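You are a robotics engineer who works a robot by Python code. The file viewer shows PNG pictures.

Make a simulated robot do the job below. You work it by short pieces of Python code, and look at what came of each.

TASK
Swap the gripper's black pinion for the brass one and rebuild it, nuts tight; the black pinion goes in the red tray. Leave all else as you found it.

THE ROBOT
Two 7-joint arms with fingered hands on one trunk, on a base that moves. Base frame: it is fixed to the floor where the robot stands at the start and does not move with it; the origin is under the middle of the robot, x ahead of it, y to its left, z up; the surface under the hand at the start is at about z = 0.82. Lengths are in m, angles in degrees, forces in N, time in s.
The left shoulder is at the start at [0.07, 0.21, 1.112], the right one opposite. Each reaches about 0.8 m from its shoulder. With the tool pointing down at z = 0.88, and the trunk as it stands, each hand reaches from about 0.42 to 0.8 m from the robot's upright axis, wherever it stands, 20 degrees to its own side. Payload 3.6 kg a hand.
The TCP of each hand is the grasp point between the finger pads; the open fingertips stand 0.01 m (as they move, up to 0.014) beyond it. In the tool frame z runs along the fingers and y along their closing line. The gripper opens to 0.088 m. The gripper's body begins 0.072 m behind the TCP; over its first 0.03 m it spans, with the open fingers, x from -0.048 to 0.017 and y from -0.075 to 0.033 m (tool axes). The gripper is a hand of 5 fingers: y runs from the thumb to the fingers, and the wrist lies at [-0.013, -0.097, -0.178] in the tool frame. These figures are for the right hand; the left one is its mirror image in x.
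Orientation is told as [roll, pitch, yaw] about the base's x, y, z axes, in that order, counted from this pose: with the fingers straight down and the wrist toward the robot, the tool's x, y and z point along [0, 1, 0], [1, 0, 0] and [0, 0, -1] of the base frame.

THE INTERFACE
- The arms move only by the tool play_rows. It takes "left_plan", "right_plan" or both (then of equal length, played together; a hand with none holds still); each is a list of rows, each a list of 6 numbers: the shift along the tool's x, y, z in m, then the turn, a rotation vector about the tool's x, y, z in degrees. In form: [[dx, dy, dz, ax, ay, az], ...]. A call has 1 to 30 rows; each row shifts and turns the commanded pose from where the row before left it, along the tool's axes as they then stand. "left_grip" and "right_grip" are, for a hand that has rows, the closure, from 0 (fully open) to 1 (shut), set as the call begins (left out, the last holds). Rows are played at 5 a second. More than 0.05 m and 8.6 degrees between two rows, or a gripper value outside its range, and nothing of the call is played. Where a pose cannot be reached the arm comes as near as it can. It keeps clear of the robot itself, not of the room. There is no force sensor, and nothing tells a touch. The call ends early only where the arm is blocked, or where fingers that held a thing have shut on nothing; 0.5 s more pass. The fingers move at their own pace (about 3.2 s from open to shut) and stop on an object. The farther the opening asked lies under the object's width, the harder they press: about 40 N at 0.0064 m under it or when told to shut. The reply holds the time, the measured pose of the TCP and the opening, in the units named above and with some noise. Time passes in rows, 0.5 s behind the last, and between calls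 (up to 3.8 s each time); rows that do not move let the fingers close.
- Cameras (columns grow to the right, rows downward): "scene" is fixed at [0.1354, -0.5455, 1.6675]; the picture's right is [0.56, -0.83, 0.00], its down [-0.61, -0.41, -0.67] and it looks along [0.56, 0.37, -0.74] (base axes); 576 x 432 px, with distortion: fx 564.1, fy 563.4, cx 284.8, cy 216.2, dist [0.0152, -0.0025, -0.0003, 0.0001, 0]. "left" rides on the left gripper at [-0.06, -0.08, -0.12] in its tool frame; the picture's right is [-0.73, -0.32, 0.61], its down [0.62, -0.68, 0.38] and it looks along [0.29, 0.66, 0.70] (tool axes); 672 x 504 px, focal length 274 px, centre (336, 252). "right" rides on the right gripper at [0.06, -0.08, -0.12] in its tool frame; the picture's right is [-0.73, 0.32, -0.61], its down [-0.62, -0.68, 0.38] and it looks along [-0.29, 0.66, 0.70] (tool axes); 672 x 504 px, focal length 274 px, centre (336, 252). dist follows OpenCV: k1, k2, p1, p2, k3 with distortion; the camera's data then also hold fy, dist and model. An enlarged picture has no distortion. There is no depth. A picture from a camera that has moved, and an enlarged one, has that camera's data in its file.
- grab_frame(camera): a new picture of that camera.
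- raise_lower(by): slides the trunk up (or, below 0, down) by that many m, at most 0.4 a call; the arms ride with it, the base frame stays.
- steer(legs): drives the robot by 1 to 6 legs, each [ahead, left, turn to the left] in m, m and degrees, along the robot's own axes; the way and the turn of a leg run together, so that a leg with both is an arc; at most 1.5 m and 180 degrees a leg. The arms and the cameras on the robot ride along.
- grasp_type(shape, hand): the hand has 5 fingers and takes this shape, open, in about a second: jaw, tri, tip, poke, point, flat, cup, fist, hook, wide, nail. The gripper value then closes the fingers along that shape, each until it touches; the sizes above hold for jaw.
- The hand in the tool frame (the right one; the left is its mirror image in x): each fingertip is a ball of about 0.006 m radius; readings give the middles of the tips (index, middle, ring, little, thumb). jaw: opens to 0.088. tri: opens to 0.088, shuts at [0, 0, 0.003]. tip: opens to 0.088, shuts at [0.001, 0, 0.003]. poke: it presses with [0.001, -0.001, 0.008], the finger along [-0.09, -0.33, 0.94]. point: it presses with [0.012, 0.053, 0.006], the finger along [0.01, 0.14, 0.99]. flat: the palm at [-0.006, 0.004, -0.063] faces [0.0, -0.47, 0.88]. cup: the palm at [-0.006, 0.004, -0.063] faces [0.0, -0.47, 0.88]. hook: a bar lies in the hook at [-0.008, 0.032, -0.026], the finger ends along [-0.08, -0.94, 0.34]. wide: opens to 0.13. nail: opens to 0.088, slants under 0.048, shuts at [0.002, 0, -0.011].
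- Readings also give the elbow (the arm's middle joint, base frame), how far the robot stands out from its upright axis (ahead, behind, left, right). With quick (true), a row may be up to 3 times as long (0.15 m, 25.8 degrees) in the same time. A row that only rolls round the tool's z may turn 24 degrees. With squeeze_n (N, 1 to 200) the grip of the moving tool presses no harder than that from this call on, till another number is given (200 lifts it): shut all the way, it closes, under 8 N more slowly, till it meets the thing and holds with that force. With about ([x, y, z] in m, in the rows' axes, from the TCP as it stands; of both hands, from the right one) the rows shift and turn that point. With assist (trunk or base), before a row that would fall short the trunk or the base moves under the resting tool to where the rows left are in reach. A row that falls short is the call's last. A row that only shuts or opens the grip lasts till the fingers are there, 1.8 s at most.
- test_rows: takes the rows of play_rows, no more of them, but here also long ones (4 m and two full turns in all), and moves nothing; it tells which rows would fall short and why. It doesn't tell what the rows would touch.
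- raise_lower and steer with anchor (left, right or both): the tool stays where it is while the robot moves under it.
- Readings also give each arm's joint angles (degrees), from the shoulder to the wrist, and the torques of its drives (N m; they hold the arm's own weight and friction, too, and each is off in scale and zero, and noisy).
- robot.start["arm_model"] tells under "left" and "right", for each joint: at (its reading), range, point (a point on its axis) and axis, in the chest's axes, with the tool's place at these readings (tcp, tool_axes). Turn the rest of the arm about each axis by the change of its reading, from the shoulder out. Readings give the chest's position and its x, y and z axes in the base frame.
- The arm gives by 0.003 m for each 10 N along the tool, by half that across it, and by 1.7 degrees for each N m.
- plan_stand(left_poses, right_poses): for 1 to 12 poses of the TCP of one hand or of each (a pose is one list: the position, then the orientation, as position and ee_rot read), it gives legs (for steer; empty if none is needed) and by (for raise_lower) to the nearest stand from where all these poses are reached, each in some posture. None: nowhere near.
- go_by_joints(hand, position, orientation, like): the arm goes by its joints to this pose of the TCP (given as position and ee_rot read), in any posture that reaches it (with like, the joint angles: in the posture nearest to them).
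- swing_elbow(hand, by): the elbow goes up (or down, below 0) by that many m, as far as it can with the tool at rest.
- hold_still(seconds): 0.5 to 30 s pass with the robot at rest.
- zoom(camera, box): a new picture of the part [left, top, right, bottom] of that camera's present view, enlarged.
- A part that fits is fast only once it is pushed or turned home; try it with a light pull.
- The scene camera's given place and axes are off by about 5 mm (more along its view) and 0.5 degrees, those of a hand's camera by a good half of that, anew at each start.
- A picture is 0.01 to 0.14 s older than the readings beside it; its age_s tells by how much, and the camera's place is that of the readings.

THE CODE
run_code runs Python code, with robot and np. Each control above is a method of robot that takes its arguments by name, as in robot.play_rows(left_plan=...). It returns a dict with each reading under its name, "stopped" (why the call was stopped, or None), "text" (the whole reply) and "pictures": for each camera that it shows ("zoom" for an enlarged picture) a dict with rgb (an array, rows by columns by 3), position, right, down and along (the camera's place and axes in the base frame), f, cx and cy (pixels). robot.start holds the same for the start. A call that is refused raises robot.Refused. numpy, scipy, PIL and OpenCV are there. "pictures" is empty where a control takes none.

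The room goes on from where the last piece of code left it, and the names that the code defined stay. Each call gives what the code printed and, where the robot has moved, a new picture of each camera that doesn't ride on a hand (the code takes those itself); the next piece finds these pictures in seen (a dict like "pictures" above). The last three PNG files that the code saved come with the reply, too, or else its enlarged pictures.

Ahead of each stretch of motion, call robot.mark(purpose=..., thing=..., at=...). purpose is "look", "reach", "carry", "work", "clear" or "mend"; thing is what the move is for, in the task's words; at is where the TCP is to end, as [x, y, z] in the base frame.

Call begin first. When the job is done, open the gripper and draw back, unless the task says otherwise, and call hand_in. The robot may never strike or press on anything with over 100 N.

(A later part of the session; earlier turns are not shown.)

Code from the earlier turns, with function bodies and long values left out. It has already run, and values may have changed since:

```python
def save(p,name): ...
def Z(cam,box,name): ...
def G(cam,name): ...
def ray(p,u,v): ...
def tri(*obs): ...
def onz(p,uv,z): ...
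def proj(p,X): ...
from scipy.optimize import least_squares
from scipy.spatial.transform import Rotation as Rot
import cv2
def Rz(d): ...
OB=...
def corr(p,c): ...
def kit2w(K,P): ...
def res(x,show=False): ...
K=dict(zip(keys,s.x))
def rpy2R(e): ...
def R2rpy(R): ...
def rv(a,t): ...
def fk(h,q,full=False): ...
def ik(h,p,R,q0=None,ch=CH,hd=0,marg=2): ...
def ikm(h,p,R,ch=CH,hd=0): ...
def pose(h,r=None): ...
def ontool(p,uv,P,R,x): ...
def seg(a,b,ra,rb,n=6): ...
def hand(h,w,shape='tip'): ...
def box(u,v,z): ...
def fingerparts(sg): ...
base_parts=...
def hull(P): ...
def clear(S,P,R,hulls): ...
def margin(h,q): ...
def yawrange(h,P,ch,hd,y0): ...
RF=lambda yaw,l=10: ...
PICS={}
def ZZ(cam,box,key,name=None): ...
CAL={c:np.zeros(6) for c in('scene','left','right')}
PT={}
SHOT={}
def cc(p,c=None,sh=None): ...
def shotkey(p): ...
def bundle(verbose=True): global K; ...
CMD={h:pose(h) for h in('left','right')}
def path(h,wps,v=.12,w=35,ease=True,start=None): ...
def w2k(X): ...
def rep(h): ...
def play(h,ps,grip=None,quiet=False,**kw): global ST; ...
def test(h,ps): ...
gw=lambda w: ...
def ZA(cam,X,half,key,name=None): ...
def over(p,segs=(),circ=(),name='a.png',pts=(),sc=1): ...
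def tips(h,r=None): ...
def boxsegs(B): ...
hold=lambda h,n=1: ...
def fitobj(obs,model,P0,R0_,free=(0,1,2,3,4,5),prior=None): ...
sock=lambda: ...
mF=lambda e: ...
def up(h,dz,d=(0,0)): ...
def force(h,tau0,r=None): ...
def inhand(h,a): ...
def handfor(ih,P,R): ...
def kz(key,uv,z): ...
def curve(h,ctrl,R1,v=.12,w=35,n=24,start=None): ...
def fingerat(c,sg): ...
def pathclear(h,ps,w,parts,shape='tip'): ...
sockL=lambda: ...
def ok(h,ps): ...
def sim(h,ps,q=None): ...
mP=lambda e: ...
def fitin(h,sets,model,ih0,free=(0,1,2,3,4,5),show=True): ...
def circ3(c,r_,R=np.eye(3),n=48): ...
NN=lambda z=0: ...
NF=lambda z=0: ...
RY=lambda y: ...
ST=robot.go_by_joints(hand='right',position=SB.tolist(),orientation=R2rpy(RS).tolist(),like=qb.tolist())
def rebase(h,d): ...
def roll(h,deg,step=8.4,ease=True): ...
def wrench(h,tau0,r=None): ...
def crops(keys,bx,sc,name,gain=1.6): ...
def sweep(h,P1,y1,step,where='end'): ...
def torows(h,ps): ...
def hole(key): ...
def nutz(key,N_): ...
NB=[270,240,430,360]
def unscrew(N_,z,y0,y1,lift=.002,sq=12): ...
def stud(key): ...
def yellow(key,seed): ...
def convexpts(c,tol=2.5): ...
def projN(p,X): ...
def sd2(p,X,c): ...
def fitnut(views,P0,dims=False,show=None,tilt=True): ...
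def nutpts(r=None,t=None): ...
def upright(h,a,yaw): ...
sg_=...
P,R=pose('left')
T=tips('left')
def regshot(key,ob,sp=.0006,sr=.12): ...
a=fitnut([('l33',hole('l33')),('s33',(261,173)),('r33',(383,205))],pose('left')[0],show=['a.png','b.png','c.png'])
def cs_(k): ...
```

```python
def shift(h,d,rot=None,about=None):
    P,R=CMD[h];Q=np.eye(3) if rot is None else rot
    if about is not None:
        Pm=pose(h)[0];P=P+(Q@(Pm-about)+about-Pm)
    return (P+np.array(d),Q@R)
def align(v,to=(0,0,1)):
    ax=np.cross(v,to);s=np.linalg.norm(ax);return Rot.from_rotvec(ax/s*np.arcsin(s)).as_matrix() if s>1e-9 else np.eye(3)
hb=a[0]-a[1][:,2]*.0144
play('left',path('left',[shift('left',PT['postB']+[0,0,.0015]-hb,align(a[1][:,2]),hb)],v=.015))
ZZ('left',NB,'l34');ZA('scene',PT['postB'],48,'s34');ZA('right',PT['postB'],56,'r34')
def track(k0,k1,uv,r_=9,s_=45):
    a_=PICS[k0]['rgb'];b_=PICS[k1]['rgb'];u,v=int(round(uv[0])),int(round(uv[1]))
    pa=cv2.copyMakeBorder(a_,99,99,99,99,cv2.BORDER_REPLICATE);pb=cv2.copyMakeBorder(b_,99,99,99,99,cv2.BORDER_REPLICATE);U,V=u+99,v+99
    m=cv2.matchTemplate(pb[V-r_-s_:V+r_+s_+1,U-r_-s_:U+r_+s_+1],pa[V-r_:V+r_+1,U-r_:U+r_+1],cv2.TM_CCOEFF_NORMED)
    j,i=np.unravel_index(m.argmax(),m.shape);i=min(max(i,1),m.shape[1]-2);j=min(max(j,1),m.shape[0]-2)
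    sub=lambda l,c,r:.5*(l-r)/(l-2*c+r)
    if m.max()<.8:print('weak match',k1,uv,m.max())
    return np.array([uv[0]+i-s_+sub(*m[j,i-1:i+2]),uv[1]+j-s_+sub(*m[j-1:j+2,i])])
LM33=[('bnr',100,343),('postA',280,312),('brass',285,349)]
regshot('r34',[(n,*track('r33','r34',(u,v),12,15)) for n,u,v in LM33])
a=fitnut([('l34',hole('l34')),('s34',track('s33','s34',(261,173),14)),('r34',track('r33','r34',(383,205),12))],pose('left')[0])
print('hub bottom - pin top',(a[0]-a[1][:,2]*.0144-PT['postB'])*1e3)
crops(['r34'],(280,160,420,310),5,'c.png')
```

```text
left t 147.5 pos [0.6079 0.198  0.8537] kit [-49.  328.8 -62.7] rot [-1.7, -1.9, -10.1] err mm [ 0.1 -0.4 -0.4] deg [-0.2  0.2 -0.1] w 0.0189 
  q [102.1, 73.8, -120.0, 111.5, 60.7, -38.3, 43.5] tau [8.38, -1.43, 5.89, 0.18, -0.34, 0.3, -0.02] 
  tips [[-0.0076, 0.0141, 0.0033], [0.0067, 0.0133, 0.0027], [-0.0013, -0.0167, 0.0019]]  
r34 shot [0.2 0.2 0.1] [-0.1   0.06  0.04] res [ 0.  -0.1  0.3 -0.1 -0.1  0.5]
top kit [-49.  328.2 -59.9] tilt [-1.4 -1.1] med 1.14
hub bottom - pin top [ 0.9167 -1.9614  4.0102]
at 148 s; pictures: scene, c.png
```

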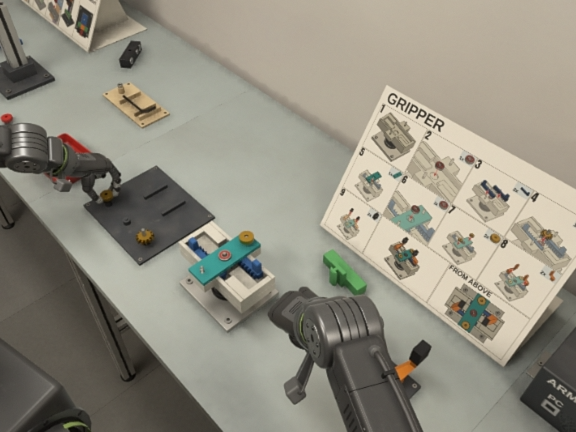

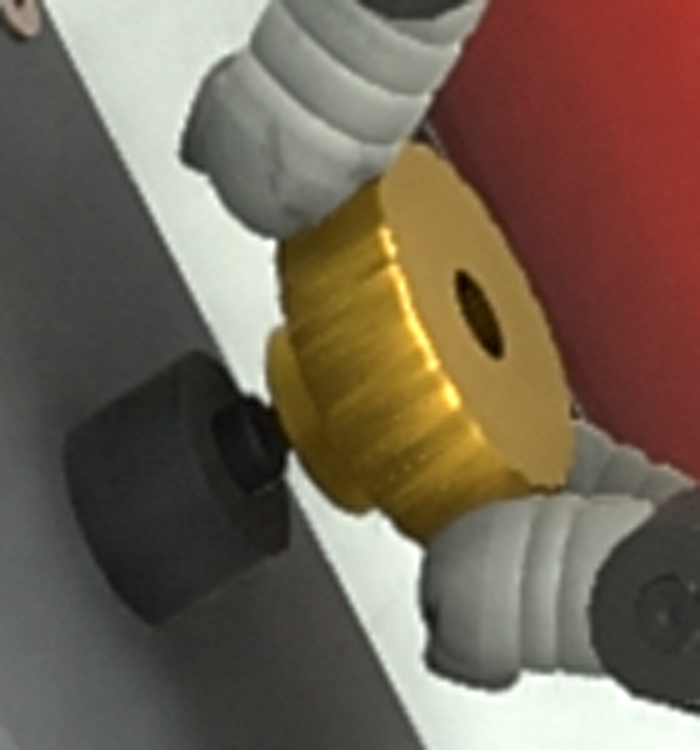

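```python
ZZ('left',[270,200,670,500],'l34w')
regshot('l34w',[(n,*track('l33w','l34w',(u,v),14,30)) for n,u,v in[('postA',329,77),('bnl',139,304)]])
ob=[('l34',hole('l34')),('s34',track('s33','s34',(261,173),14)),('r34',track('r33','r34',(383,205),12))];print(ob)
X,e=tri(*[(cs_(k),uv) for k,uv in ob]);print((X-PT['postB'])*1e3,e)
a=fitnut(ob,pose('left')[0]);print((a[0]-a[1][:,2]*.0144-PT['postB'])*1e3);P,R=pose('left');print(R.T@(X-P))
```

```text
l34w shot [-0.   0.3 -0.5] [-0.06  0.   -0.01] res [ 0.2 -0.6 -0.2  1.2]
[('l34', array([303.5265, 259.0709])), ('s34', array([275.5867, 180.8209])), ('r34', array([375.241 , 221.8283]))]
[ 0.6138 -1.0011 18.039 ] [0.0001, 0.0002, 0.0002]
top kit [-49.2 328.6 -60.4] tilt [-1.1 -1.4] med 0.75
[ 0.9235 -1.4483  3.4843]
[-0.0001 -0.0002 -0.0024]
at 148 s; pictures: 253_zoom.png
```

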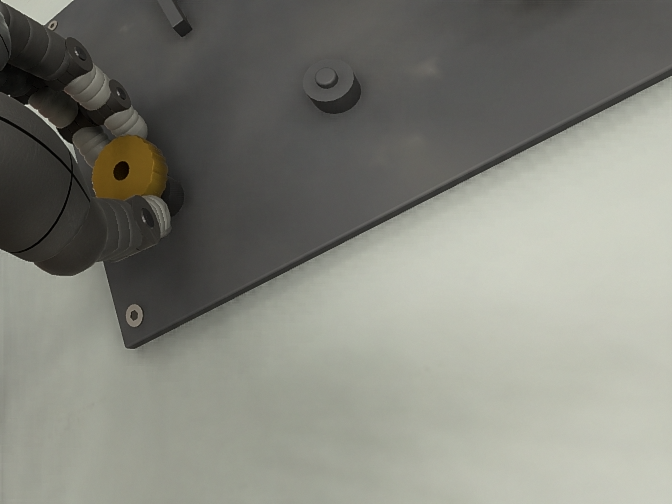

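```python
play('left',path('left',[shift('left',[-.0007,.001,-.0025]),shift('left',[-.0007,.001,-.007])],v=.01))
def nutpost(n,prev,post):
    ZZ('left',NB,'l'+n);ZA('scene',PT['postB'],48,'s'+n);ZA('right',PT['postB'],56,'r'+n)
    regshot('r'+n,[(m,*track('r33','r'+n,(u,v),12,15)) for m,u,v in LM33 if m!=post])
    ob=[('l'+n,hole('l'+n)),('s'+n,track(prev[1][0],'s'+n,prev[1][1],14)),('r'+n,track(prev[2][0],'r'+n,prev[2][1],12))]
    X,e=tri(*[(cs_(k),uv) for k,uv in ob if uv is not None]);print('top-pin',(X-PT[post])*1e3,e,(tri(*[(cs_(k),uv) for k,uv in ob[1:]])[0]-PT[post])*1e3);return ob
ob=nutpost('35',ob,'postB');crops(['r35'],(280,160,420,310),5,'c.png')
```

```text
left t 149.1 pos [0.6077 0.1987 0.8478] kit [-49.4 329.4 -68.6] rot [-1.6, -1.9, -10.2] err mm [ 0.6 -0.7  0.7] deg [-0.1  0.2 -0.2] w 0.0174 
  q [101.1, 73.5, -120.1, 111.1, 59.7, -37.5, 44.0] tau [8.87, -0.71, 5.43, 0.11, -0.32, 0.41, -0.01] 
  tips [[-0.0074, 0.0132, 0.0041], [0.0067, 0.0133, 0.0027], [0.0011, -0.0173, 0.0022]]  
r35 shot [0.2 0.2 0.1] [-0.1   0.06  0.04] res [ 0.1 -0.   0.3 -0.2 -0.2  0.5]
weak match r35 [375.241  221.8283] 0.62354326
top-pin [ 0.4486  0.0302 11.4821] [0.0004, 0.0004, 0.0001] [ 0.8232  0.623  11.2555]
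at 149 s; pictures: scene, c.png
```

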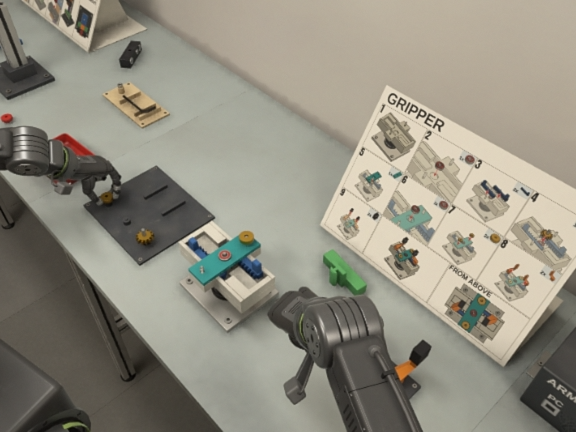

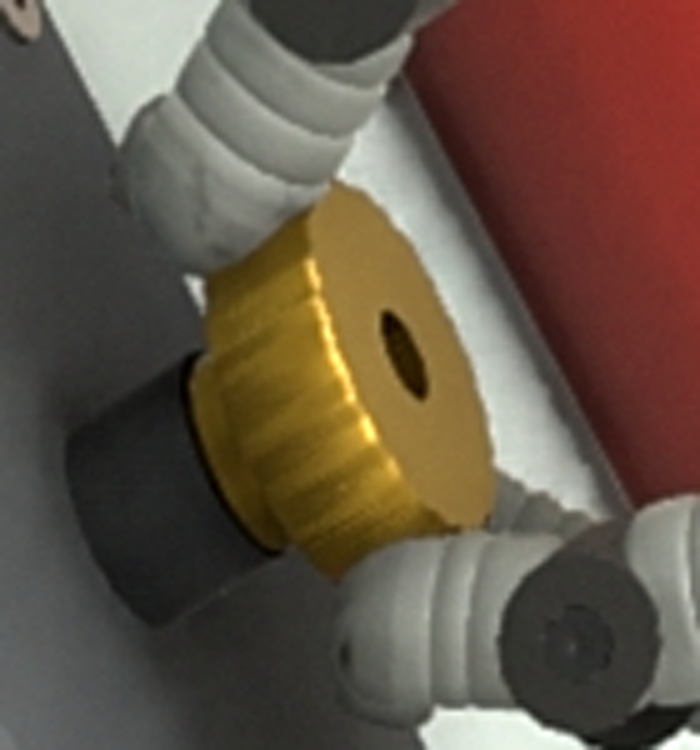

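```python
robot.mark(purpose='clear',thing="near nut",at=up('left',.03)[0].tolist())
p1=path('left',[up('left',.025)],v=.06,ease=False)
play('left',hold('left')+p1,grip=gw(.040),quiet=True)
ZZ('left',NB,'l36');ZA('scene',PT['postB'],48,'s36');ZA('right',PT['postB'],56,'r36')
p2=curve('left',[CMD['left'][0]+[0,-.01,.13],NF(.10)+[0,.05,0],NF(.035)],RY(-125),v=.2,w=38)
p3=path('left',[(NF(.0130),RY(-125))],v=.04,start=p2[-1])
if ok('left',p2[1::2]+p3[-1:]+[(NF(.013),RY(y)) for y in np.linspace(-125,50,7)]):
    c=pathclear('left',p2+p3,.04,base_parts[:2],'tri')
    robot.mark(purpose='reach',thing="far nut",at=NF(.013).tolist())
    play('left',p2+p3)
    ZZ('left',NB,'l37','a.png');print(nutz('l37',NF));ZA('scene',NF(.01),48,'s37','b.png')
crops(['r36'],(280,160,420,310),4,'c.png')
```

```text
min clear mm [12.  4.] rows [20 20] 21
left t 156.8 pos [ 0.626  -0.1452  0.9305] kit [49.2 -0.6 14.1] rot [0.1, 0.0, -125.1] err mm [ 0.9 -0.8  1.1] deg [-0.1 -0.1 -0.1] w 0.0403 
  q [93.8, 10.7, -98.4, 57.6, 134.2, -79.4, -83.8] tau [15.92, 1.4, 4.75, -0.65, 0.37, -0.05, -0.01] 
  tips [[-0.0067, 0.0261, 0.0034], [0.0069, 0.0254, 0.0029], [-0.0003, -0.0268, 0.0025]]  
(array([326.1, 278.7]), np.float64(-4.68), np.float64(1.76))
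at 157 s; pictures: scene, a.png, b.png, c.png
```

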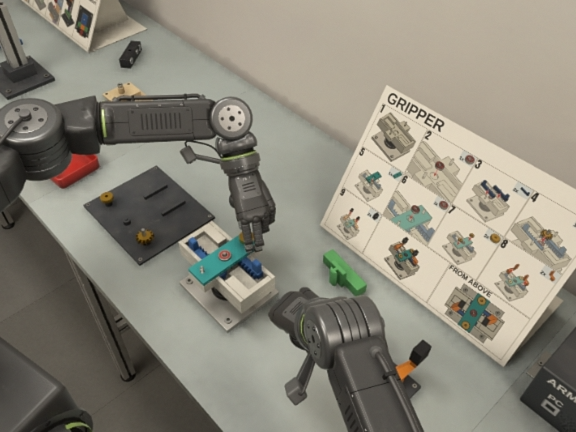

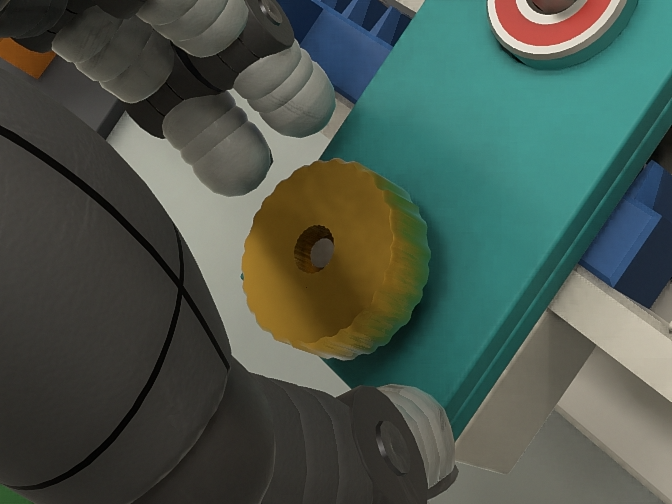

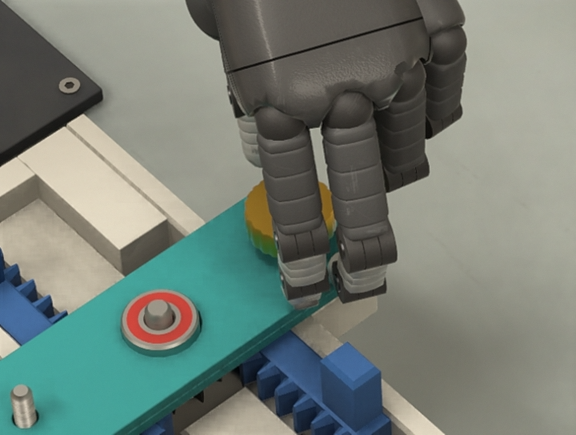

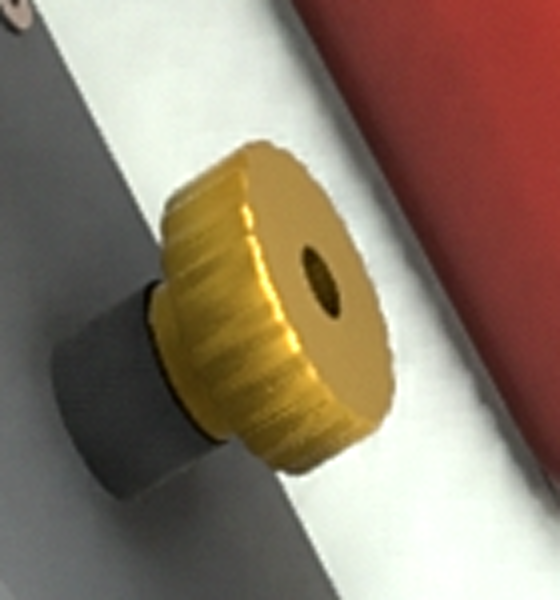

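```python
robot.mark(purpose='work',thing="far nut",at=NF(.0133).tolist())
play('left',hold('left')+roll('left',22,4.5),grip=1,squeeze_n=25)
ZZ('left',NB,'l38')
play('left',sweep('left',NF(.0135),50,12),grip=1,squeeze_n=12)
ZZ('left',NB,'l39');rise=.0005
k=unscrew(NF,.0130+rise,-125,50,lift=.0005);rise+=.0005
print([stud(x) for x in('l38','l39',k)]);crops(['l38','l39',k],(220,150,420,350),2.5,'a.png')
```

```text
left t 159.7 pos [ 0.6258 -0.1448  0.93  ] kit [48.9 -0.3 13.6] rot [-0.1, 0.2, -102.8] err mm [ 0.7 -0.4  0.6] deg [0.2 0.1 0.2] w 0.0155 
  q [97.8, 18.3, -103.4, 72.6, 132.5, -60.4, -61.0] tau [14.61, 2.15, 4.48, -0.76, -0.09, -0.18, 0.02] 
  tips [[-0.0096, 0.0138, 0.0033], [0.007, 0.0132, 0.0032], [0.0007, -0.016, 0.0018]]  
left t 163.1 pos [ 0.6253 -0.1436  0.9282] kit [48.1  0.8 11.8] rot [-0.3, -0.1, 50.2] err mm [ 0.2  0.8 -1.7] deg [-0.1 -0.3  0.2] w 0.0184 
  q [118.5, -7.9, -127.2, 81.4, 97.3, -80.7, 130.0] tau [13.33, 3.62, 2.86, -4.16, -1.13, 0.43, 0.15] 
  tips [[-0.0069, 0.0131, 0.003], [0.007, 0.0132, 0.0032], [-0.0001, -0.0185, 0.0022]]  
left t 172.5 pos [ 0.6252 -0.1441  0.9296] kit [48.1  0.3 13.2] rot [-0.1, 0.1, 49.8] err mm [ 0.1  0.3 -0.8] deg [-0.1 -0.  -0.2] w 0.0188 
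  q [118.7, -8.0, -127.3, 81.5, 97.7, -80.5, 129.7] tau [13.89, 3.76, 3.0, -4.5, -1.14, 0.28, 0.21] 
  tips [[-0.0062, 0.015, 0.0035], [0.0076, 0.0142, 0.0035], [0.0016, -0.0156, 0.002]]  
n109 open 0.0383 None
[575, 501, 580]
at 173 s; pictures: scene, a.png
```

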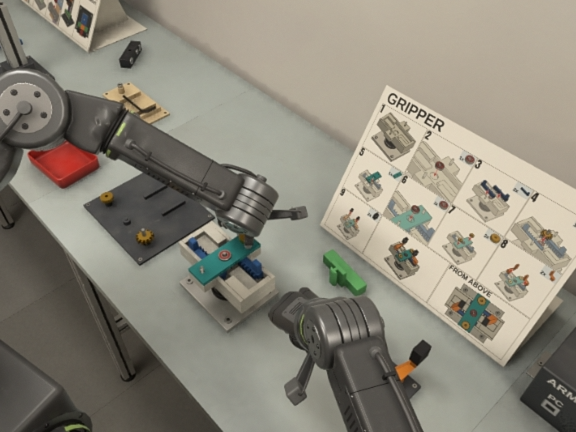

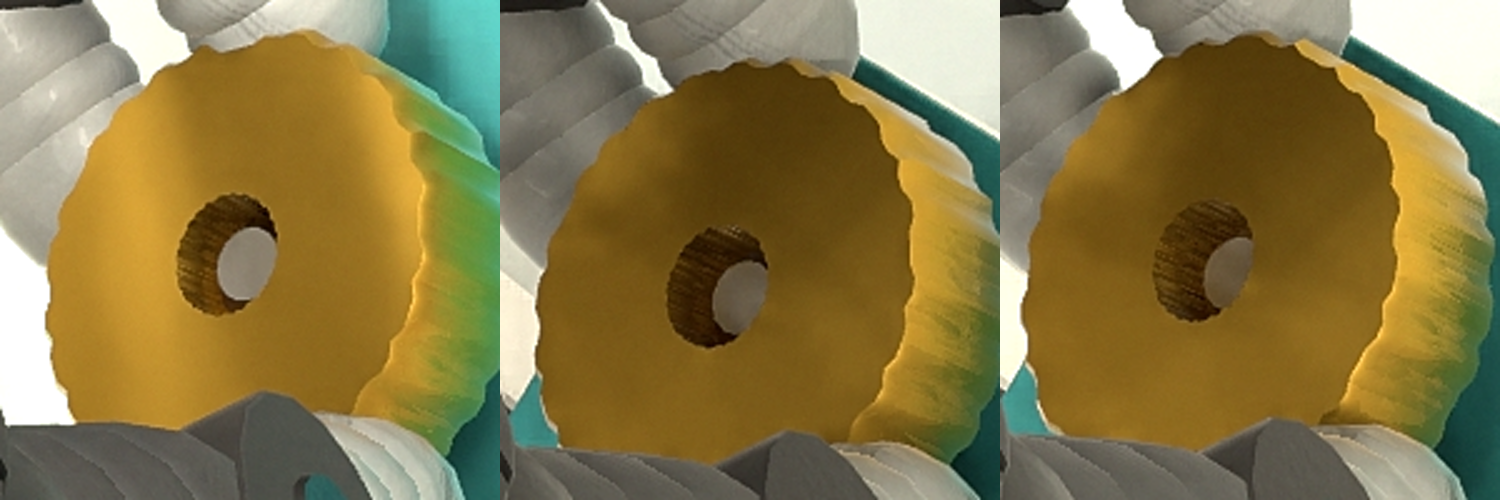

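```python
ks=[]
for i in range(7):
    k=unscrew(NF,.0135+rise,-125,50,lift=.0005 if i<6 else .004)
    if k is None:break
    rise+=.00049;ks.append(k)
crops([ks[1],ks[4],ks[-1]],(220,150,440,360),2.2,'a.png');ZA('scene',NF(.01),48,'s40','b.png')
```

```text
left t 181.9 pos [ 0.624  -0.1434  0.9308] kit [46.8  0.7 14.4] rot [0.0, -0.1, 49.9] err mm [-1.1  1.  -0.6] deg [ 0.1 -0.1 -0.1] w 0.0194 
  q [118.4, -7.9, -126.9, 81.2, 97.3, -81.2, 129.6] tau [14.36, 5.03, 3.72, -5.05, -1.81, 0.9, 0.28] 
  tips [[-0.0074, 0.0159, 0.0024], [0.0074, 0.0132, 0.0024], [0.0023, -0.0171, 0.0015]]  
n110 open 0.0379 None
left t 191.4 pos [ 0.6232 -0.1444  0.9309] kit [46.3 -0.5 14.5] rot [-0.1, -0.3, 49.6] err mm [-1.9 -0.  -1. ] deg [ 0.2 -0.3 -0.4] w 0.0187 
  q [118.8, -8.0, -127.3, 81.7, 97.4, -80.7, 129.8] tau [14.55, 4.69, 3.23, -4.77, -1.39, 0.12, 0.24] 
  tips [[-0.0066, 0.0145, 0.0028], [0.007, 0.0131, 0.0036], [0.0003, -0.0172, 0.0017]]  
n111 open 0.038 None
left t 201.1 pos [ 0.6256 -0.1447  0.9312] kit [48.7 -0.2 14.8] rot [-0.1, 0.2, 50.3] err mm [ 0.5 -0.3 -1.2] deg [-0.2  0.1  0.3] w 0.0182 
  q [118.6, -7.9, -127.1, 81.1, 97.8, -80.9, 129.6] tau [13.66, 4.97, 2.37, -4.45, -1.28, -0.31, 0.14] 
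  tips [[-0.0074, 0.0135, 0.0027], [0.0071, 0.0131, 0.0033], [0.002, -0.0177, 0.0024]]  
n112 open 0.0388 None
left t 210.4 pos [ 0.6236 -0.1431  0.9332] kit [46.4  0.9 16.8] rot [0.0, 0.3, 50.3] err mm [-1.5  1.3  0.4] deg [-0.2  0.2  0.3] w 0.0186 
  q [118.6, -7.5, -126.7, 81.5, 97.6, -81.3, 129.7] tau [14.39, 4.86, 3.13, -5.35, -1.72, 0.08, 0.25] 
  tips [[-0.0074, 0.0156, 0.0022], [0.0076, 0.013, 0.0027], [0.0009, -0.017, 0.0024]]  
n113 open 0.0379 None
left t 220.0 pos [ 0.6248 -0.1447  0.9335] kit [47.9 -0.4 17.1] rot [-0.1, 0.1, 50.2] err mm [-0.3 -0.3  0.2] deg [-0.1 -0.   0.2] w 0.0175 
  q [118.6, -7.7, -126.7, 81.5, 97.5, -81.2, 130.0] tau [13.39, 3.85, 3.14, -3.81, -0.79, -0.25, 0.02] 
  tips [[-0.0075, 0.0142, 0.0042], [0.0079, 0.0143, 0.0031], [0.0, -0.0168, 0.0018]]  
n114 open 0.0376 None
left t 229.2 pos [ 0.6244 -0.144   0.9337] kit [47.3  0.2 17.3] rot [-0.1, 0.0, 50.3] err mm [-0.7  0.4 -0.1] deg [-0.1 -0.1  0.3] w 0.0171 
  q [118.9, -7.8, -126.9, 81.4, 97.8, -81.3, 129.7] tau [13.82, 3.18, 3.93, -3.54, -0.67, -0.08, 0.1] 
  tips [[-0.0072, 0.0136, 0.0039], [0.0069, 0.0131, 0.0031], [-0.0005, -0.0182, 0.002]]  
n115 open 0.037 None
left t 238.8 pos [ 0.625  -0.1446  0.9368] kit [48.1 -0.2 20.4] rot [-0.3, -0.1, 50.0] err mm [-0.1 -0.2 -1. ] deg [-0.1 -0.3 -0. ] w 0.0192 
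  q [119.8, -8.2, -127.7, 81.4, 98.7, -80.3, 129.5] tau [15.14, 4.72, 2.58, -4.94, -1.53, -0.17, 0.17] 
  tips [[-0.0068, 0.015, 0.0027], [0.0069, 0.0143, 0.0045], [0.0013, -0.017, 0.0019]]  
n116 open 0.0396 None
at 239 s; pictures: scene, a.png, b.png
```

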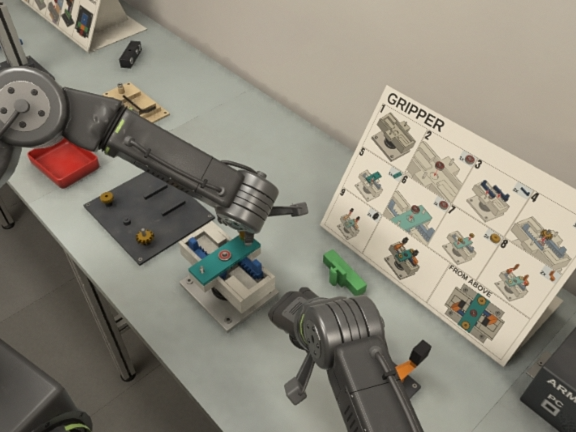

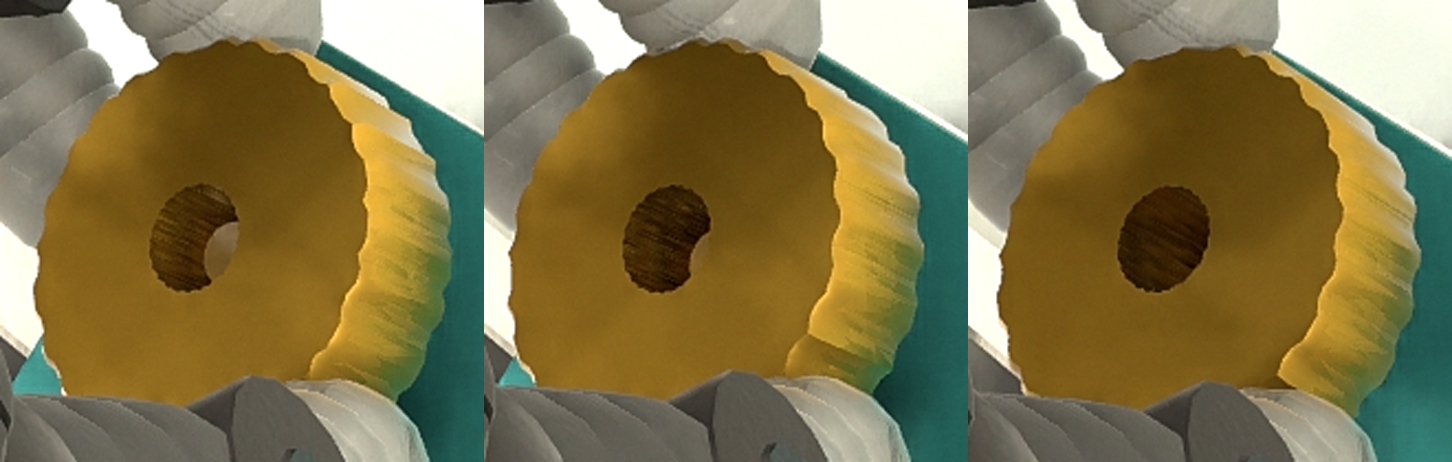

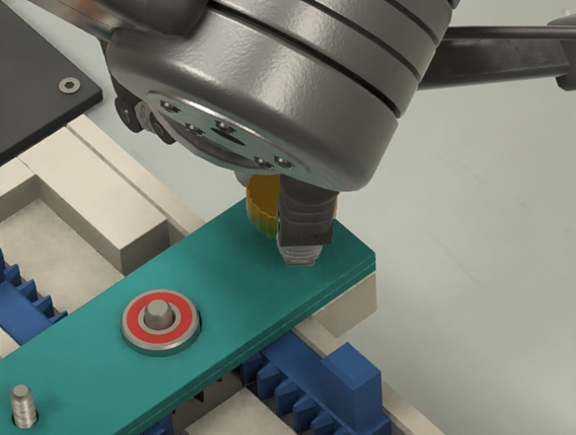

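```python
robot.mark(purpose='carry',thing="far nut",at=(PT['postA']+[0,0,.011]).tolist())
play('left',path('left',[up('left',.02)],v=.03))
ZZ('left',NB,'l41','a.png')
def hole2(key,seed=(303,257)):
    im=cv2.GaussianBlur(np.log(PICS[key]['rgb'][...,0].astype(float)+8),(0,0),.8);from scipy.ndimage import map_coordinates as mc
    t=np.linspace(0,2*np.pi,48,endpoint=False);E=(np.c_[24.6*np.cos(t),18.8*np.sin(t)])@np.array([[np.cos(-1.1),np.sin(-1.1)],[-np.sin(-1.1),np.cos(-1.1)]])
    best=(-9,None)
    for st,rg in((2,30),(.5,2.5)):
        c0=np.array(seed,float) if best[1] is None else best[1]
        for du in np.arange(-rg,rg+.01,st):
            for dv in np.arange(-rg,rg+.01,st):
                c=c0+[du,dv];o=c+E*1.1-.5;i=c+E*.9-.5;d=mc(im,o.T[::-1],order=1)-mc(im,i.T[::-1],order=1);sc=np.clip(d,-.1,.35).mean()
                if sc>best[0]:best=(sc,c)
    return best[1]
print(hole2('l33'),hole('l33'),hole2('l41'))
a=fitnut([('l41',hole2('l41'))],pose('left')[0])
if ST['left_width']>.012 and abs(a[0][2]-pose('left')[0][2])<.004:
    tN,RN=upright('left',a,-10);print(tN,R2rpy(RN))
    tg=(PT['postA']+[0,0,.0144+.005]-RN@tN,RN)
    ps=curve('left',[CMD['left'][0]+[0,.1,.02],tg[0]+[0,-.005,.13],tg[0]+[0,0,.008]],RN,v=.15);ps+=path('left',[tg],v=.015,start=ps[-1])
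    if ok('left',ps):
        play('left',ps)
        ZZ('left',NB,'l42');ZZ('left',[270,200,670,500],'l42w','a.png');ZA('scene',PT['postB'],48,'s42','b.png');ZA('right',PT['postB'],56,'r42','c.png')
```

```text
left t 240.1 pos [ 0.6243 -0.1442  0.9564] kit [47.3 -0.  40. ] rot [-0.2, 0.1, 50.2] err mm [-0.8  0.2 -1.4] deg [-0.2 -0.1  0.2] w 0.0196 
  q [122.6, -8.2, -127.5, 81.3, 101.3, -80.7, 127.5] tau [13.48, 5.13, 3.31, -3.55, -0.48, -0.42, -0.06] 
  tips [[-0.0068, 0.015, 0.0027], [0.0085, 0.0132, 0.0031], [-0.0003, -0.0172, 0.002]]  
[303. 261.] [304.7562 261.6547] [312.  249.5]
top kit [50.5 -1.9 42.1] tilt [-1.5 -0.6] med 0.72
[-0.0037 -0.0003 -0.0021] [  0.9621  -0.9576 -10.008 ]
left t 244.6 pos [0.5928 0.1341 0.8545] kit [-48.7 263.1 -61.9] rot [0.9, -0.6, -9.7] err mm [ 1.  -0.9 -1. ] deg [0.  0.4 0.3] w 0.0187 
  q [105.7, 66.2, -123.7, 120.2, 50.0, -47.2, 62.5] tau [8.66, -1.74, 5.4, 0.26, -0.47, 0.1, 0.03] 
  tips [[-0.0063, 0.0159, 0.0031], [0.0071, 0.0137, 0.004], [0.0004, -0.0159, 0.0024]]
at 245 s; pictures: scene, a.png, b.png, c.png
```

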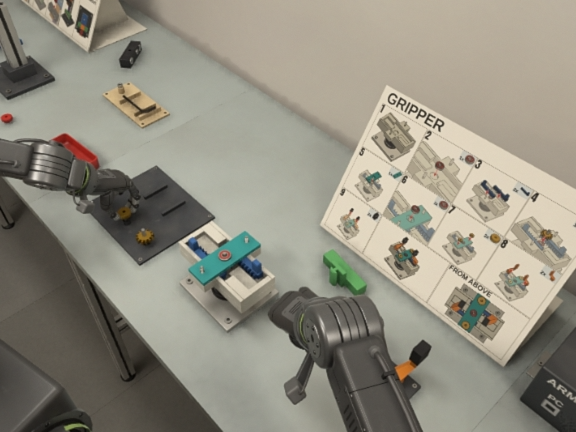

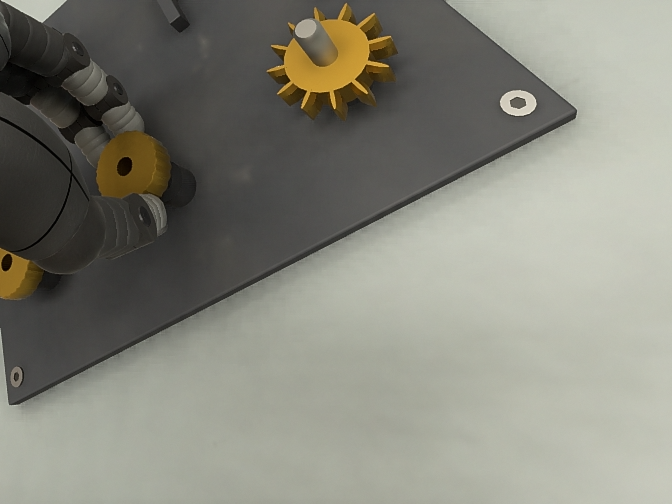

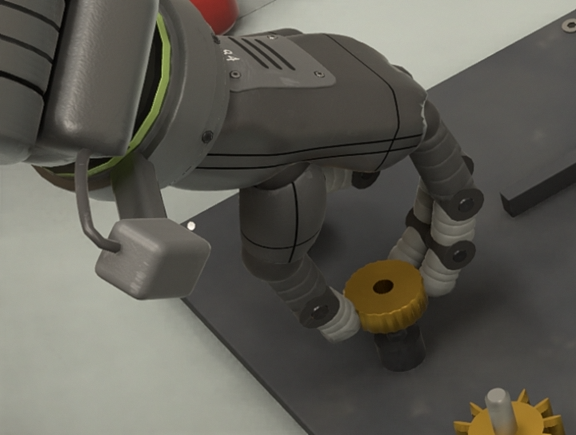

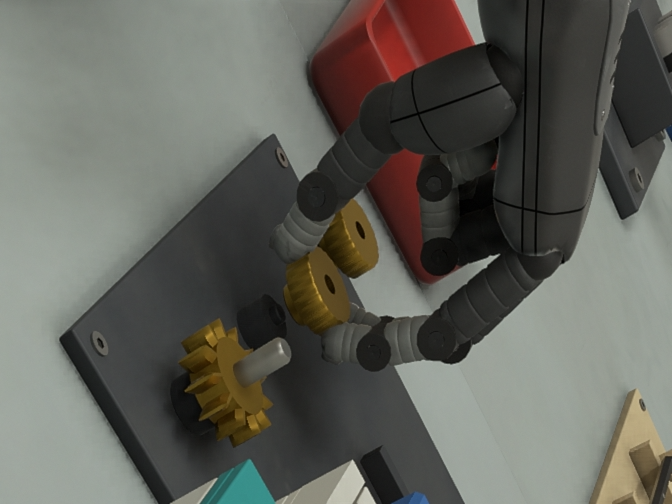

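```python
regshot('l42w',[('brass',306,29),('bnr',518,103),('bnl',16,376)])
regshot('r42',[(m,*track('r33','r42',(u,v),12,15)) for m,u,v in LM33+[('bnl',282,157)] if m!='postA'])
ob=[('l42',hole2('l42')),('s42',(383,286)),('r42',(330,284))]
X,e=tri(*[(cs_(k),uv) for k,uv in ob]);print(ob[0],(X-PT['postA'])*1e3,e);P,R=pose('left');print(R.T@(X-P))
a=fitnut(ob[:2],X)
```

```text
l42w shot [-0.2  0.6 -0.3] [-0.07  0.01  0.02] res [-0.9  0.2  0.7  0.3 -0.1  0.2]
r42 shot [0.1 0.3 0.1] [-0.09  0.05  0.04] res [ 0.1 -0.1 -0.1  0.7  0.2 -0.3]
('l42', array([311., 247.])) [ 1.4553  1.7636 18.4868] [0.0002, 0.0002, 0.0001]
[-0.001  -0.0003 -0.0021]
top kit [-49.1 261.7 -59.9] tilt [-0.9  2. ] med 0.75
at 245 s; pictures: none, as the robot has not moved
```

```python
play('left',path('left',[shift('left',[-.0009,-.0019,-.0025]),shift('left',[-.0009,-.0019,-.0078])],v=.009))
ob=nutpost('43',ob,'postA');crops(['r43'],(220,220,380,370),5,'c.png')
```

```text
left t 245.9 pos [0.5909 0.1324 0.8477] kit [-50.1 261.  -68.7] rot [0.9, -0.6, -9.7] err mm [ 0.  -0.7  0. ] deg [0.  0.4 0.3] w 0.0187 
  q [104.3, 65.7, -123.6, 120.1, 48.2, -47.0, 64.0] tau [8.4, -1.43, 5.07, 0.45, -0.35, 0.35, -0.01] 
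  tips [[-0.0063, 0.0159, 0.0031], [0.0071, 0.0137, 0.004], [0.0004, -0.0159, 0.0024]]  
r43 shot [0.2 0.2 0.1] [-0.1   0.05  0.04] res [ 0.2 -0.2  0.   0.4]
top-pin [-0.0099 -0.7145 11.8462] [0.0004, 0.0004, 0.0003] [ 0.4281  0.5012 11.0177]
at 246 s; pictures: scene, c.png
```

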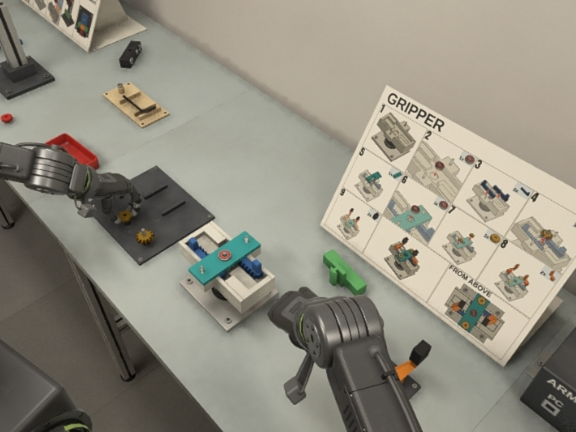

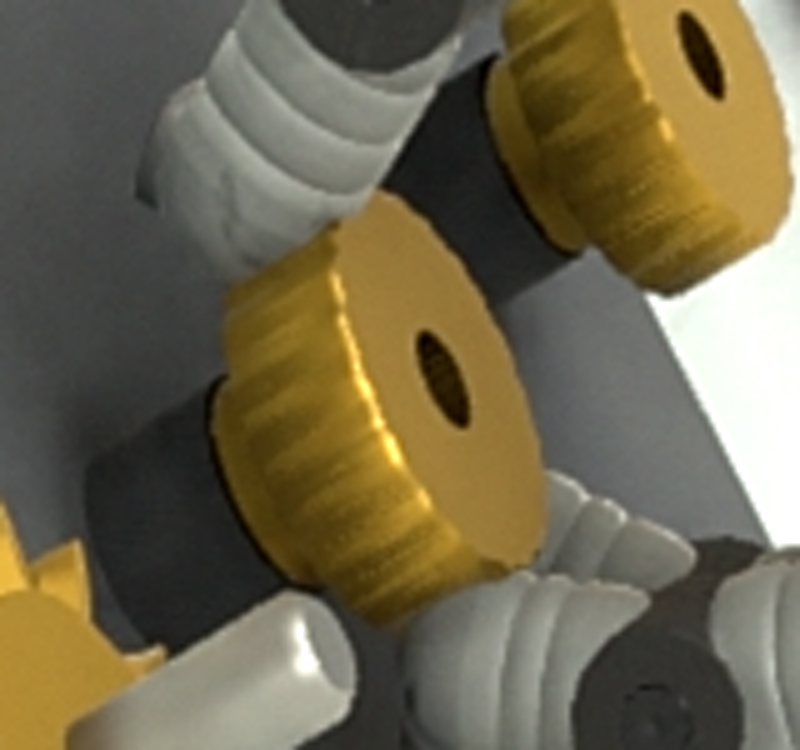

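```python
robot.mark(purpose='clear',thing="far nut",at=up('left',.03)[0].tolist())
play('left',hold('left')+path('left',[up('left',.025)],v=.06,ease=False),grip=gw(.040),quiet=True)
ZZ('left',NB,'l44');ZA('scene',PT['postB'],48,'s44');ZA('right',PT['postB'],56,'r44');ZA('left',PT['brass']-[0,0,.015],60,'l44b')
LW=(kit2w(K,(0.,.16,.07)),RY(-75))
robot.mark(purpose='reach',thing="black pinion",at=LW[0].tolist())
play('left',curve('left',[CMD['left'][0]+[0,0,.08],LW[0]],LW[1],v=.15))
ZA('left',kit2w(K,(0,0,0)),100,'l45','a.png')
print('teeth',[kz('r9b',uv,-.0105) for uv in[(152,326),(181,278),(211,222)]],[kz('l22',uv,-.0085) for uv in[(340,155),(340,170),(374,321),(373,340)]])
RC=RF(90,0)
robot.mark(purpose='reach',thing="cover",at=kit2w(K,(0,0,0)).tolist())
ST=robot.grasp_type(shape='tri',hand='right')
ps=curve('right',[kit2w(K,(0,-.03,.075)),kit2w(K,(0,0,.03))],RC,v=.14)
if ok('right',ps+[(kit2w(K,(0,0,0)),RC)]):
    play('right',ps,grip=gw(.056))
    ZZ('right',[130,150,450,390],'r46','b.png');ZA('left',kit2w(K,(0,0,0.01)),100,'l46','c.png')
```

```text
left t 251.1 pos [0.6149 0.0215 0.9846] kit [ -0.8 158.8  68.2] rot [-0.2, -0.2, -74.6] err mm [-1.  -1.  -1.8] deg [-0.2  0.1  0.4] w 0.0399 
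  q [108.4, 49.4, -106.0, 96.5, 122.9, -55.2, -36.7] tau [11.76, -0.48, 5.91, -1.09, 0.06, 0.4, -0.01] 
  tips [[-0.0077, 0.0261, 0.0037], [0.0075, 0.0257, 0.0036], [0.0008, -0.0271, 0.0024]]  
teeth [array([ 12.2, -61.5, -10.5]), array([ 12.5, -54.8, -10.5]), array([ 12.4, -46.8, -10.5])] [array([  7.7, -53.5,  -8.5]), array([  7.3, -45.2,  -8.5]), array([-13. ,  28.9,  -8.5]), array([-12.8,  36.8,  -8.5])]
right t 255.6 pos [ 0.5771 -0.1349  0.945 ] kit [-0.8 -2.1 28.6] rot [0.0, 0.2, 76.6] err mm [-1.2 -1.8 -1.4] deg [-0.2  0.   0.2] w 0.0559 
  q [80.2, 35.3, -75.7, 103.6, 90.6, -63.8, -10.8] tau [12.06, 0.41, 6.28, 0.48, 0.17, 0.52, -0.06] 
  tips [[0.0073, 0.034, 0.0028], [-0.0072, 0.0336, 0.0023], [-0.0005, -0.0339, 0.0034]]
at 256 s; pictures: scene, a.png, b.png, c.png
```

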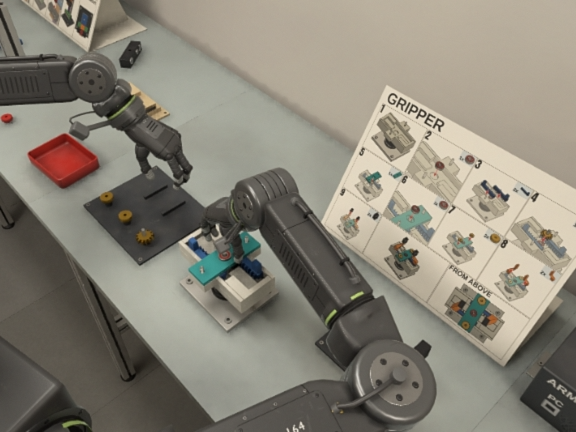

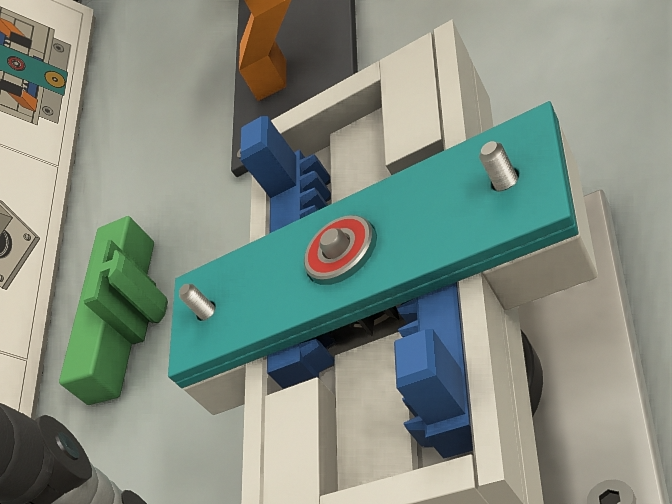

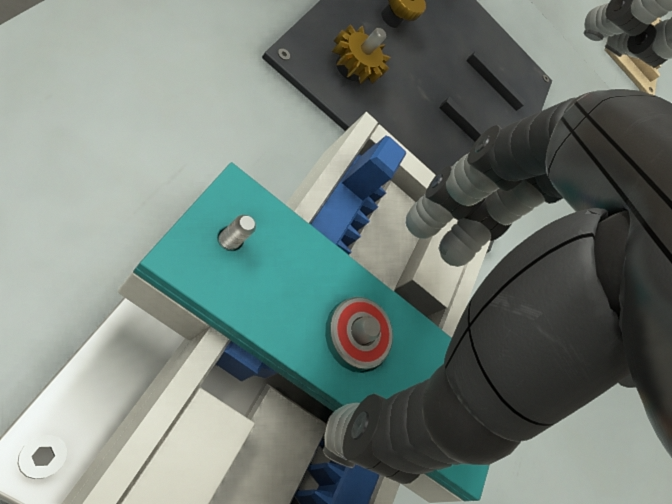

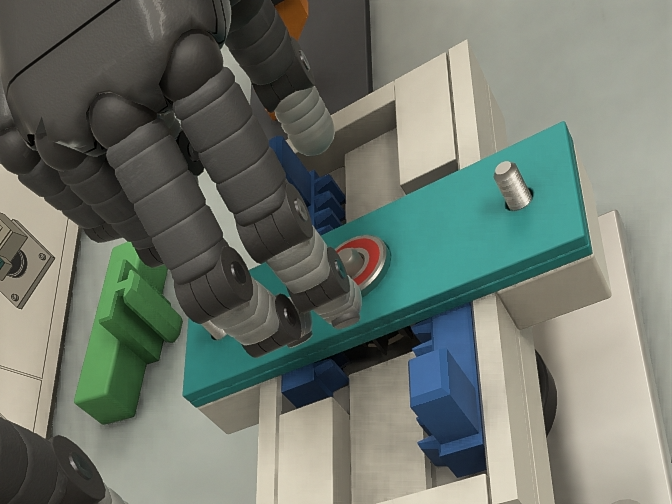

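```python
play('right',path('right',[(kit2w(K,(0,0,.0005)),RC)],v=.035),grip=gw(.051))
ZZ('right',[130,150,450,390],'r47','b.png');ZA('left',kit2w(K,(0,0.015,0.0)),56,'l47','c.png');ZZ('scene',[180,218,286,298],'s47','a.png')
```

```text
right t 257.3 pos [ 0.5779 -0.1337  0.9163] kit [-0.3 -0.7 -0.1] rot [0.1, 0.2, 76.5] err mm [-0.4 -0.6 -0.6] deg [-0.2  0.1  0.1] w 0.0522 
  q [78.4, 35.4, -78.2, 103.4, 88.7, -60.7, -11.6] tau [12.2, -0.51, 6.24, 0.73, 0.05, 0.48, 0.04] 
  tips [[0.0072, 0.0327, 0.0039], [-0.0067, 0.0316, 0.0029], [-0.0001, -0.0325, 0.0042]]
at 257 s; pictures: scene, b.png, c.png, a.png
```

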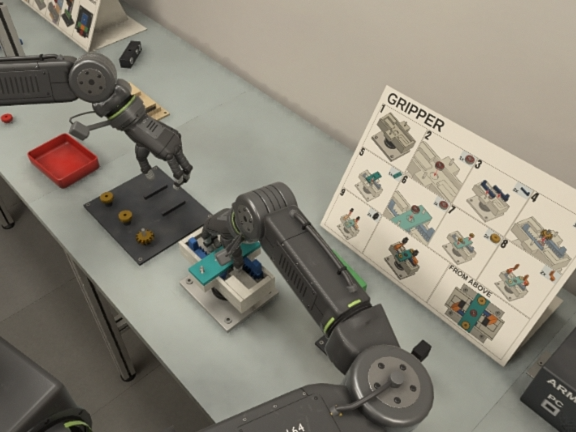

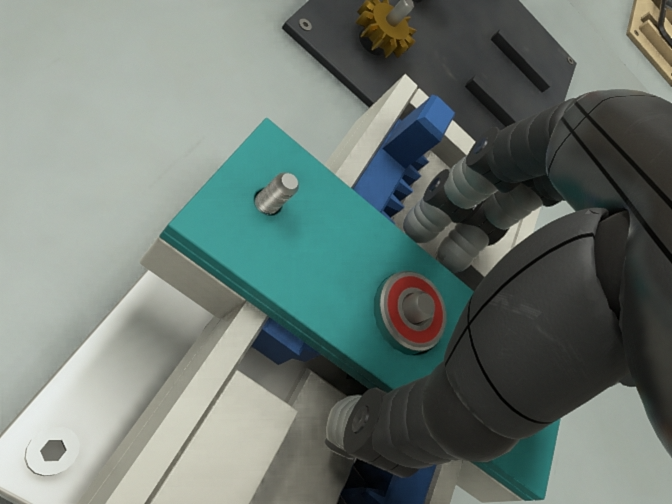

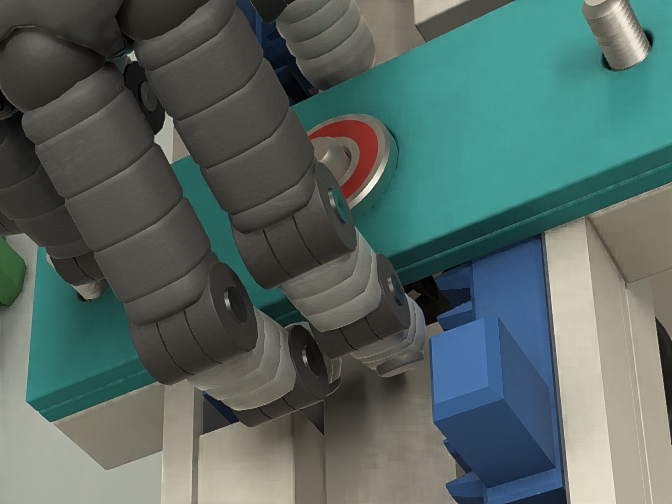

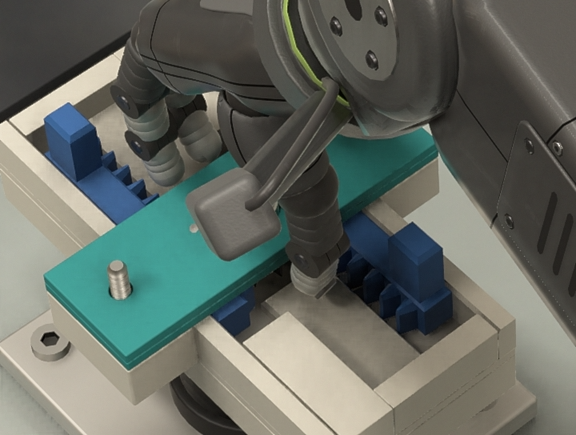

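```python
play('right',hold('right'),grip=1,squeeze_n=16)
GC=dict(cmd=CMD['right'],meas=pose('right'),tau=np.array(ST['right_joint torques']))
CB=[130,150,450,390]
ZZ('right',CB,'r48','a.png');ZA('left',kit2w(K,(0,0,0.01)),100,'l48')
robot.mark(purpose='carry',thing="cover",at=up('right',.035)[0].tolist())
play('right',path('right',[up('right',.012)],v=.012));print(wrench('right',GC['tau']))
ZZ('right',CB,'r49','b.png');ZA('left',kit2w(K,(0,0,0.01)),100,'l49','c.png')
```

```text
right t 258.9 pos [ 0.578  -0.1333  0.9163] kit [-0.3 -0.3 -0.1] rot [0.0, 0.2, 76.6] err mm [-0.3 -0.2 -0.6] deg [-0.2  0.   0.2] w 0.0342 
  q [78.4, 35.4, -78.2, 103.3, 88.7, -60.7, -11.6] tau [12.56, -0.04, 6.09, 0.83, 0.03, 0.36, 0.02] 
  tips [[0.0076, 0.0227, 0.0029], [-0.0071, 0.0227, 0.0026], [0.001, -0.0262, 0.003]]  
right t 260.4 pos [ 0.5782 -0.1313  0.9278] kit [-0.5  1.7 11.4] rot [0.0, 0.2, 76.5] err mm [-0.1  1.8 -1.1] deg [-0.2  0.   0.1] w 0.0342 
  q [79.5, 35.1, -77.5, 103.3, 89.6, -61.9, -11.0] tau [13.14, -0.18, 6.6, 0.64, 0.19, 0.49, -0.02] 
  tips [[0.0076, 0.0227, 0.0029], [-0.0071, 0.0227, 0.0026], [0.001, -0.0262, 0.003]]  
[ 1.51  0.68  1.42 -0.09  0.37  0.29]
at 260 s; pictures: scene, a.png, b.png, c.png
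```

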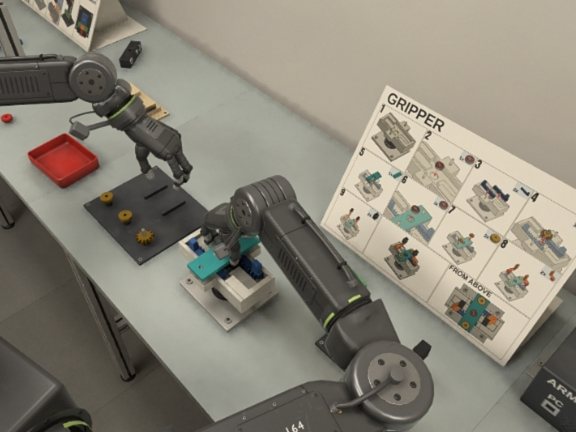

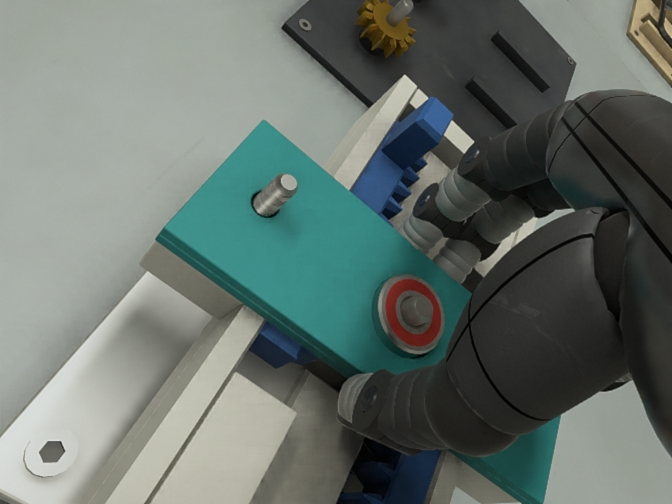

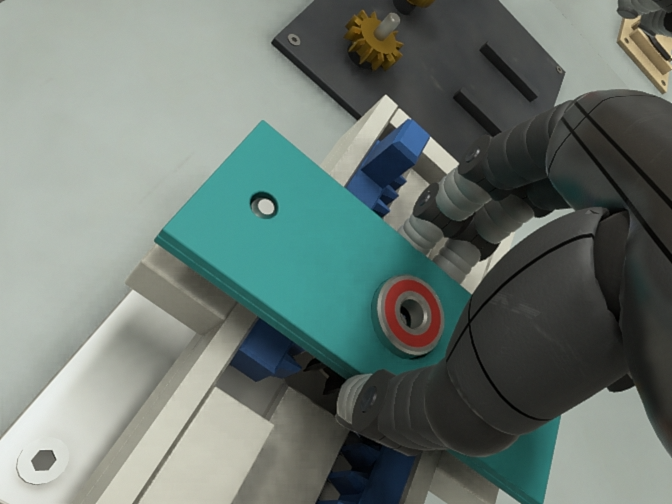

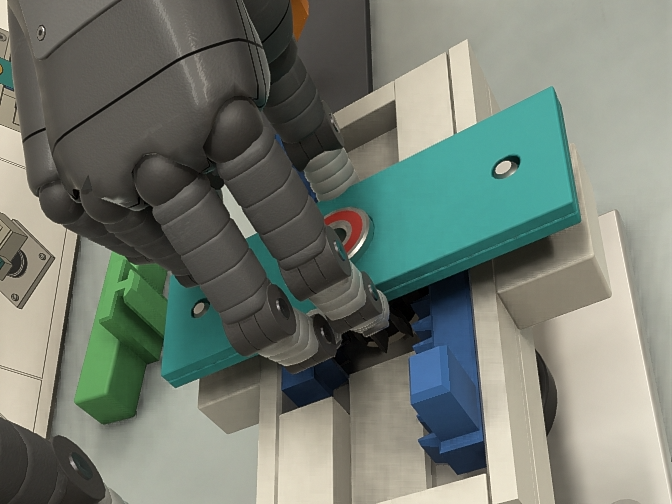

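```python
SB=kit2w(K,(0.,-.20,.05))
robot.mark(purpose='carry',thing="cover",at=SB.tolist())
p1=path('right',[up('right',.014)],v=.025,ease=False)
p2=curve('right',[kit2w(K,(0,0,.06)),kit2w(K,(0,-.05,.055)),SB],RC,v=.1,start=p1[-1])
if ok('right',p1+p2):play('right',p1+p2)
ZZ('right',CB,'r50c');ZA('right',kit2w(K,(0,0,-.005)),60,'r50','b.png');ZA('left',kit2w(K,(0,0,-.005)),60,'l50','c.png');ZA('scene',kit2w(K,(0,0,-.005)),48,'s50','a.png')
```

```text
right t 264.8 pos [ 0.5315 -0.3261  0.9668] kit [  -0.2 -198.6   50.4] rot [0.1, 0.2, 76.6] err mm [0.1 1.4 0.4] deg [-0.2  0.1  0.2] w 0.0336 
  q [75.1, 68.4, -66.6, 114.8, 108.4, -69.4, -33.1] tau [9.03, 2.17, 6.29, 0.05, 0.34, 0.43, 0.03] 
  tips [[0.0076, 0.0227, 0.0029], [-0.0071, 0.0227, 0.0026], [0.001, -0.0262, 0.003]]
at 265 s; pictures: scene, b.png, c.png, a.png
```

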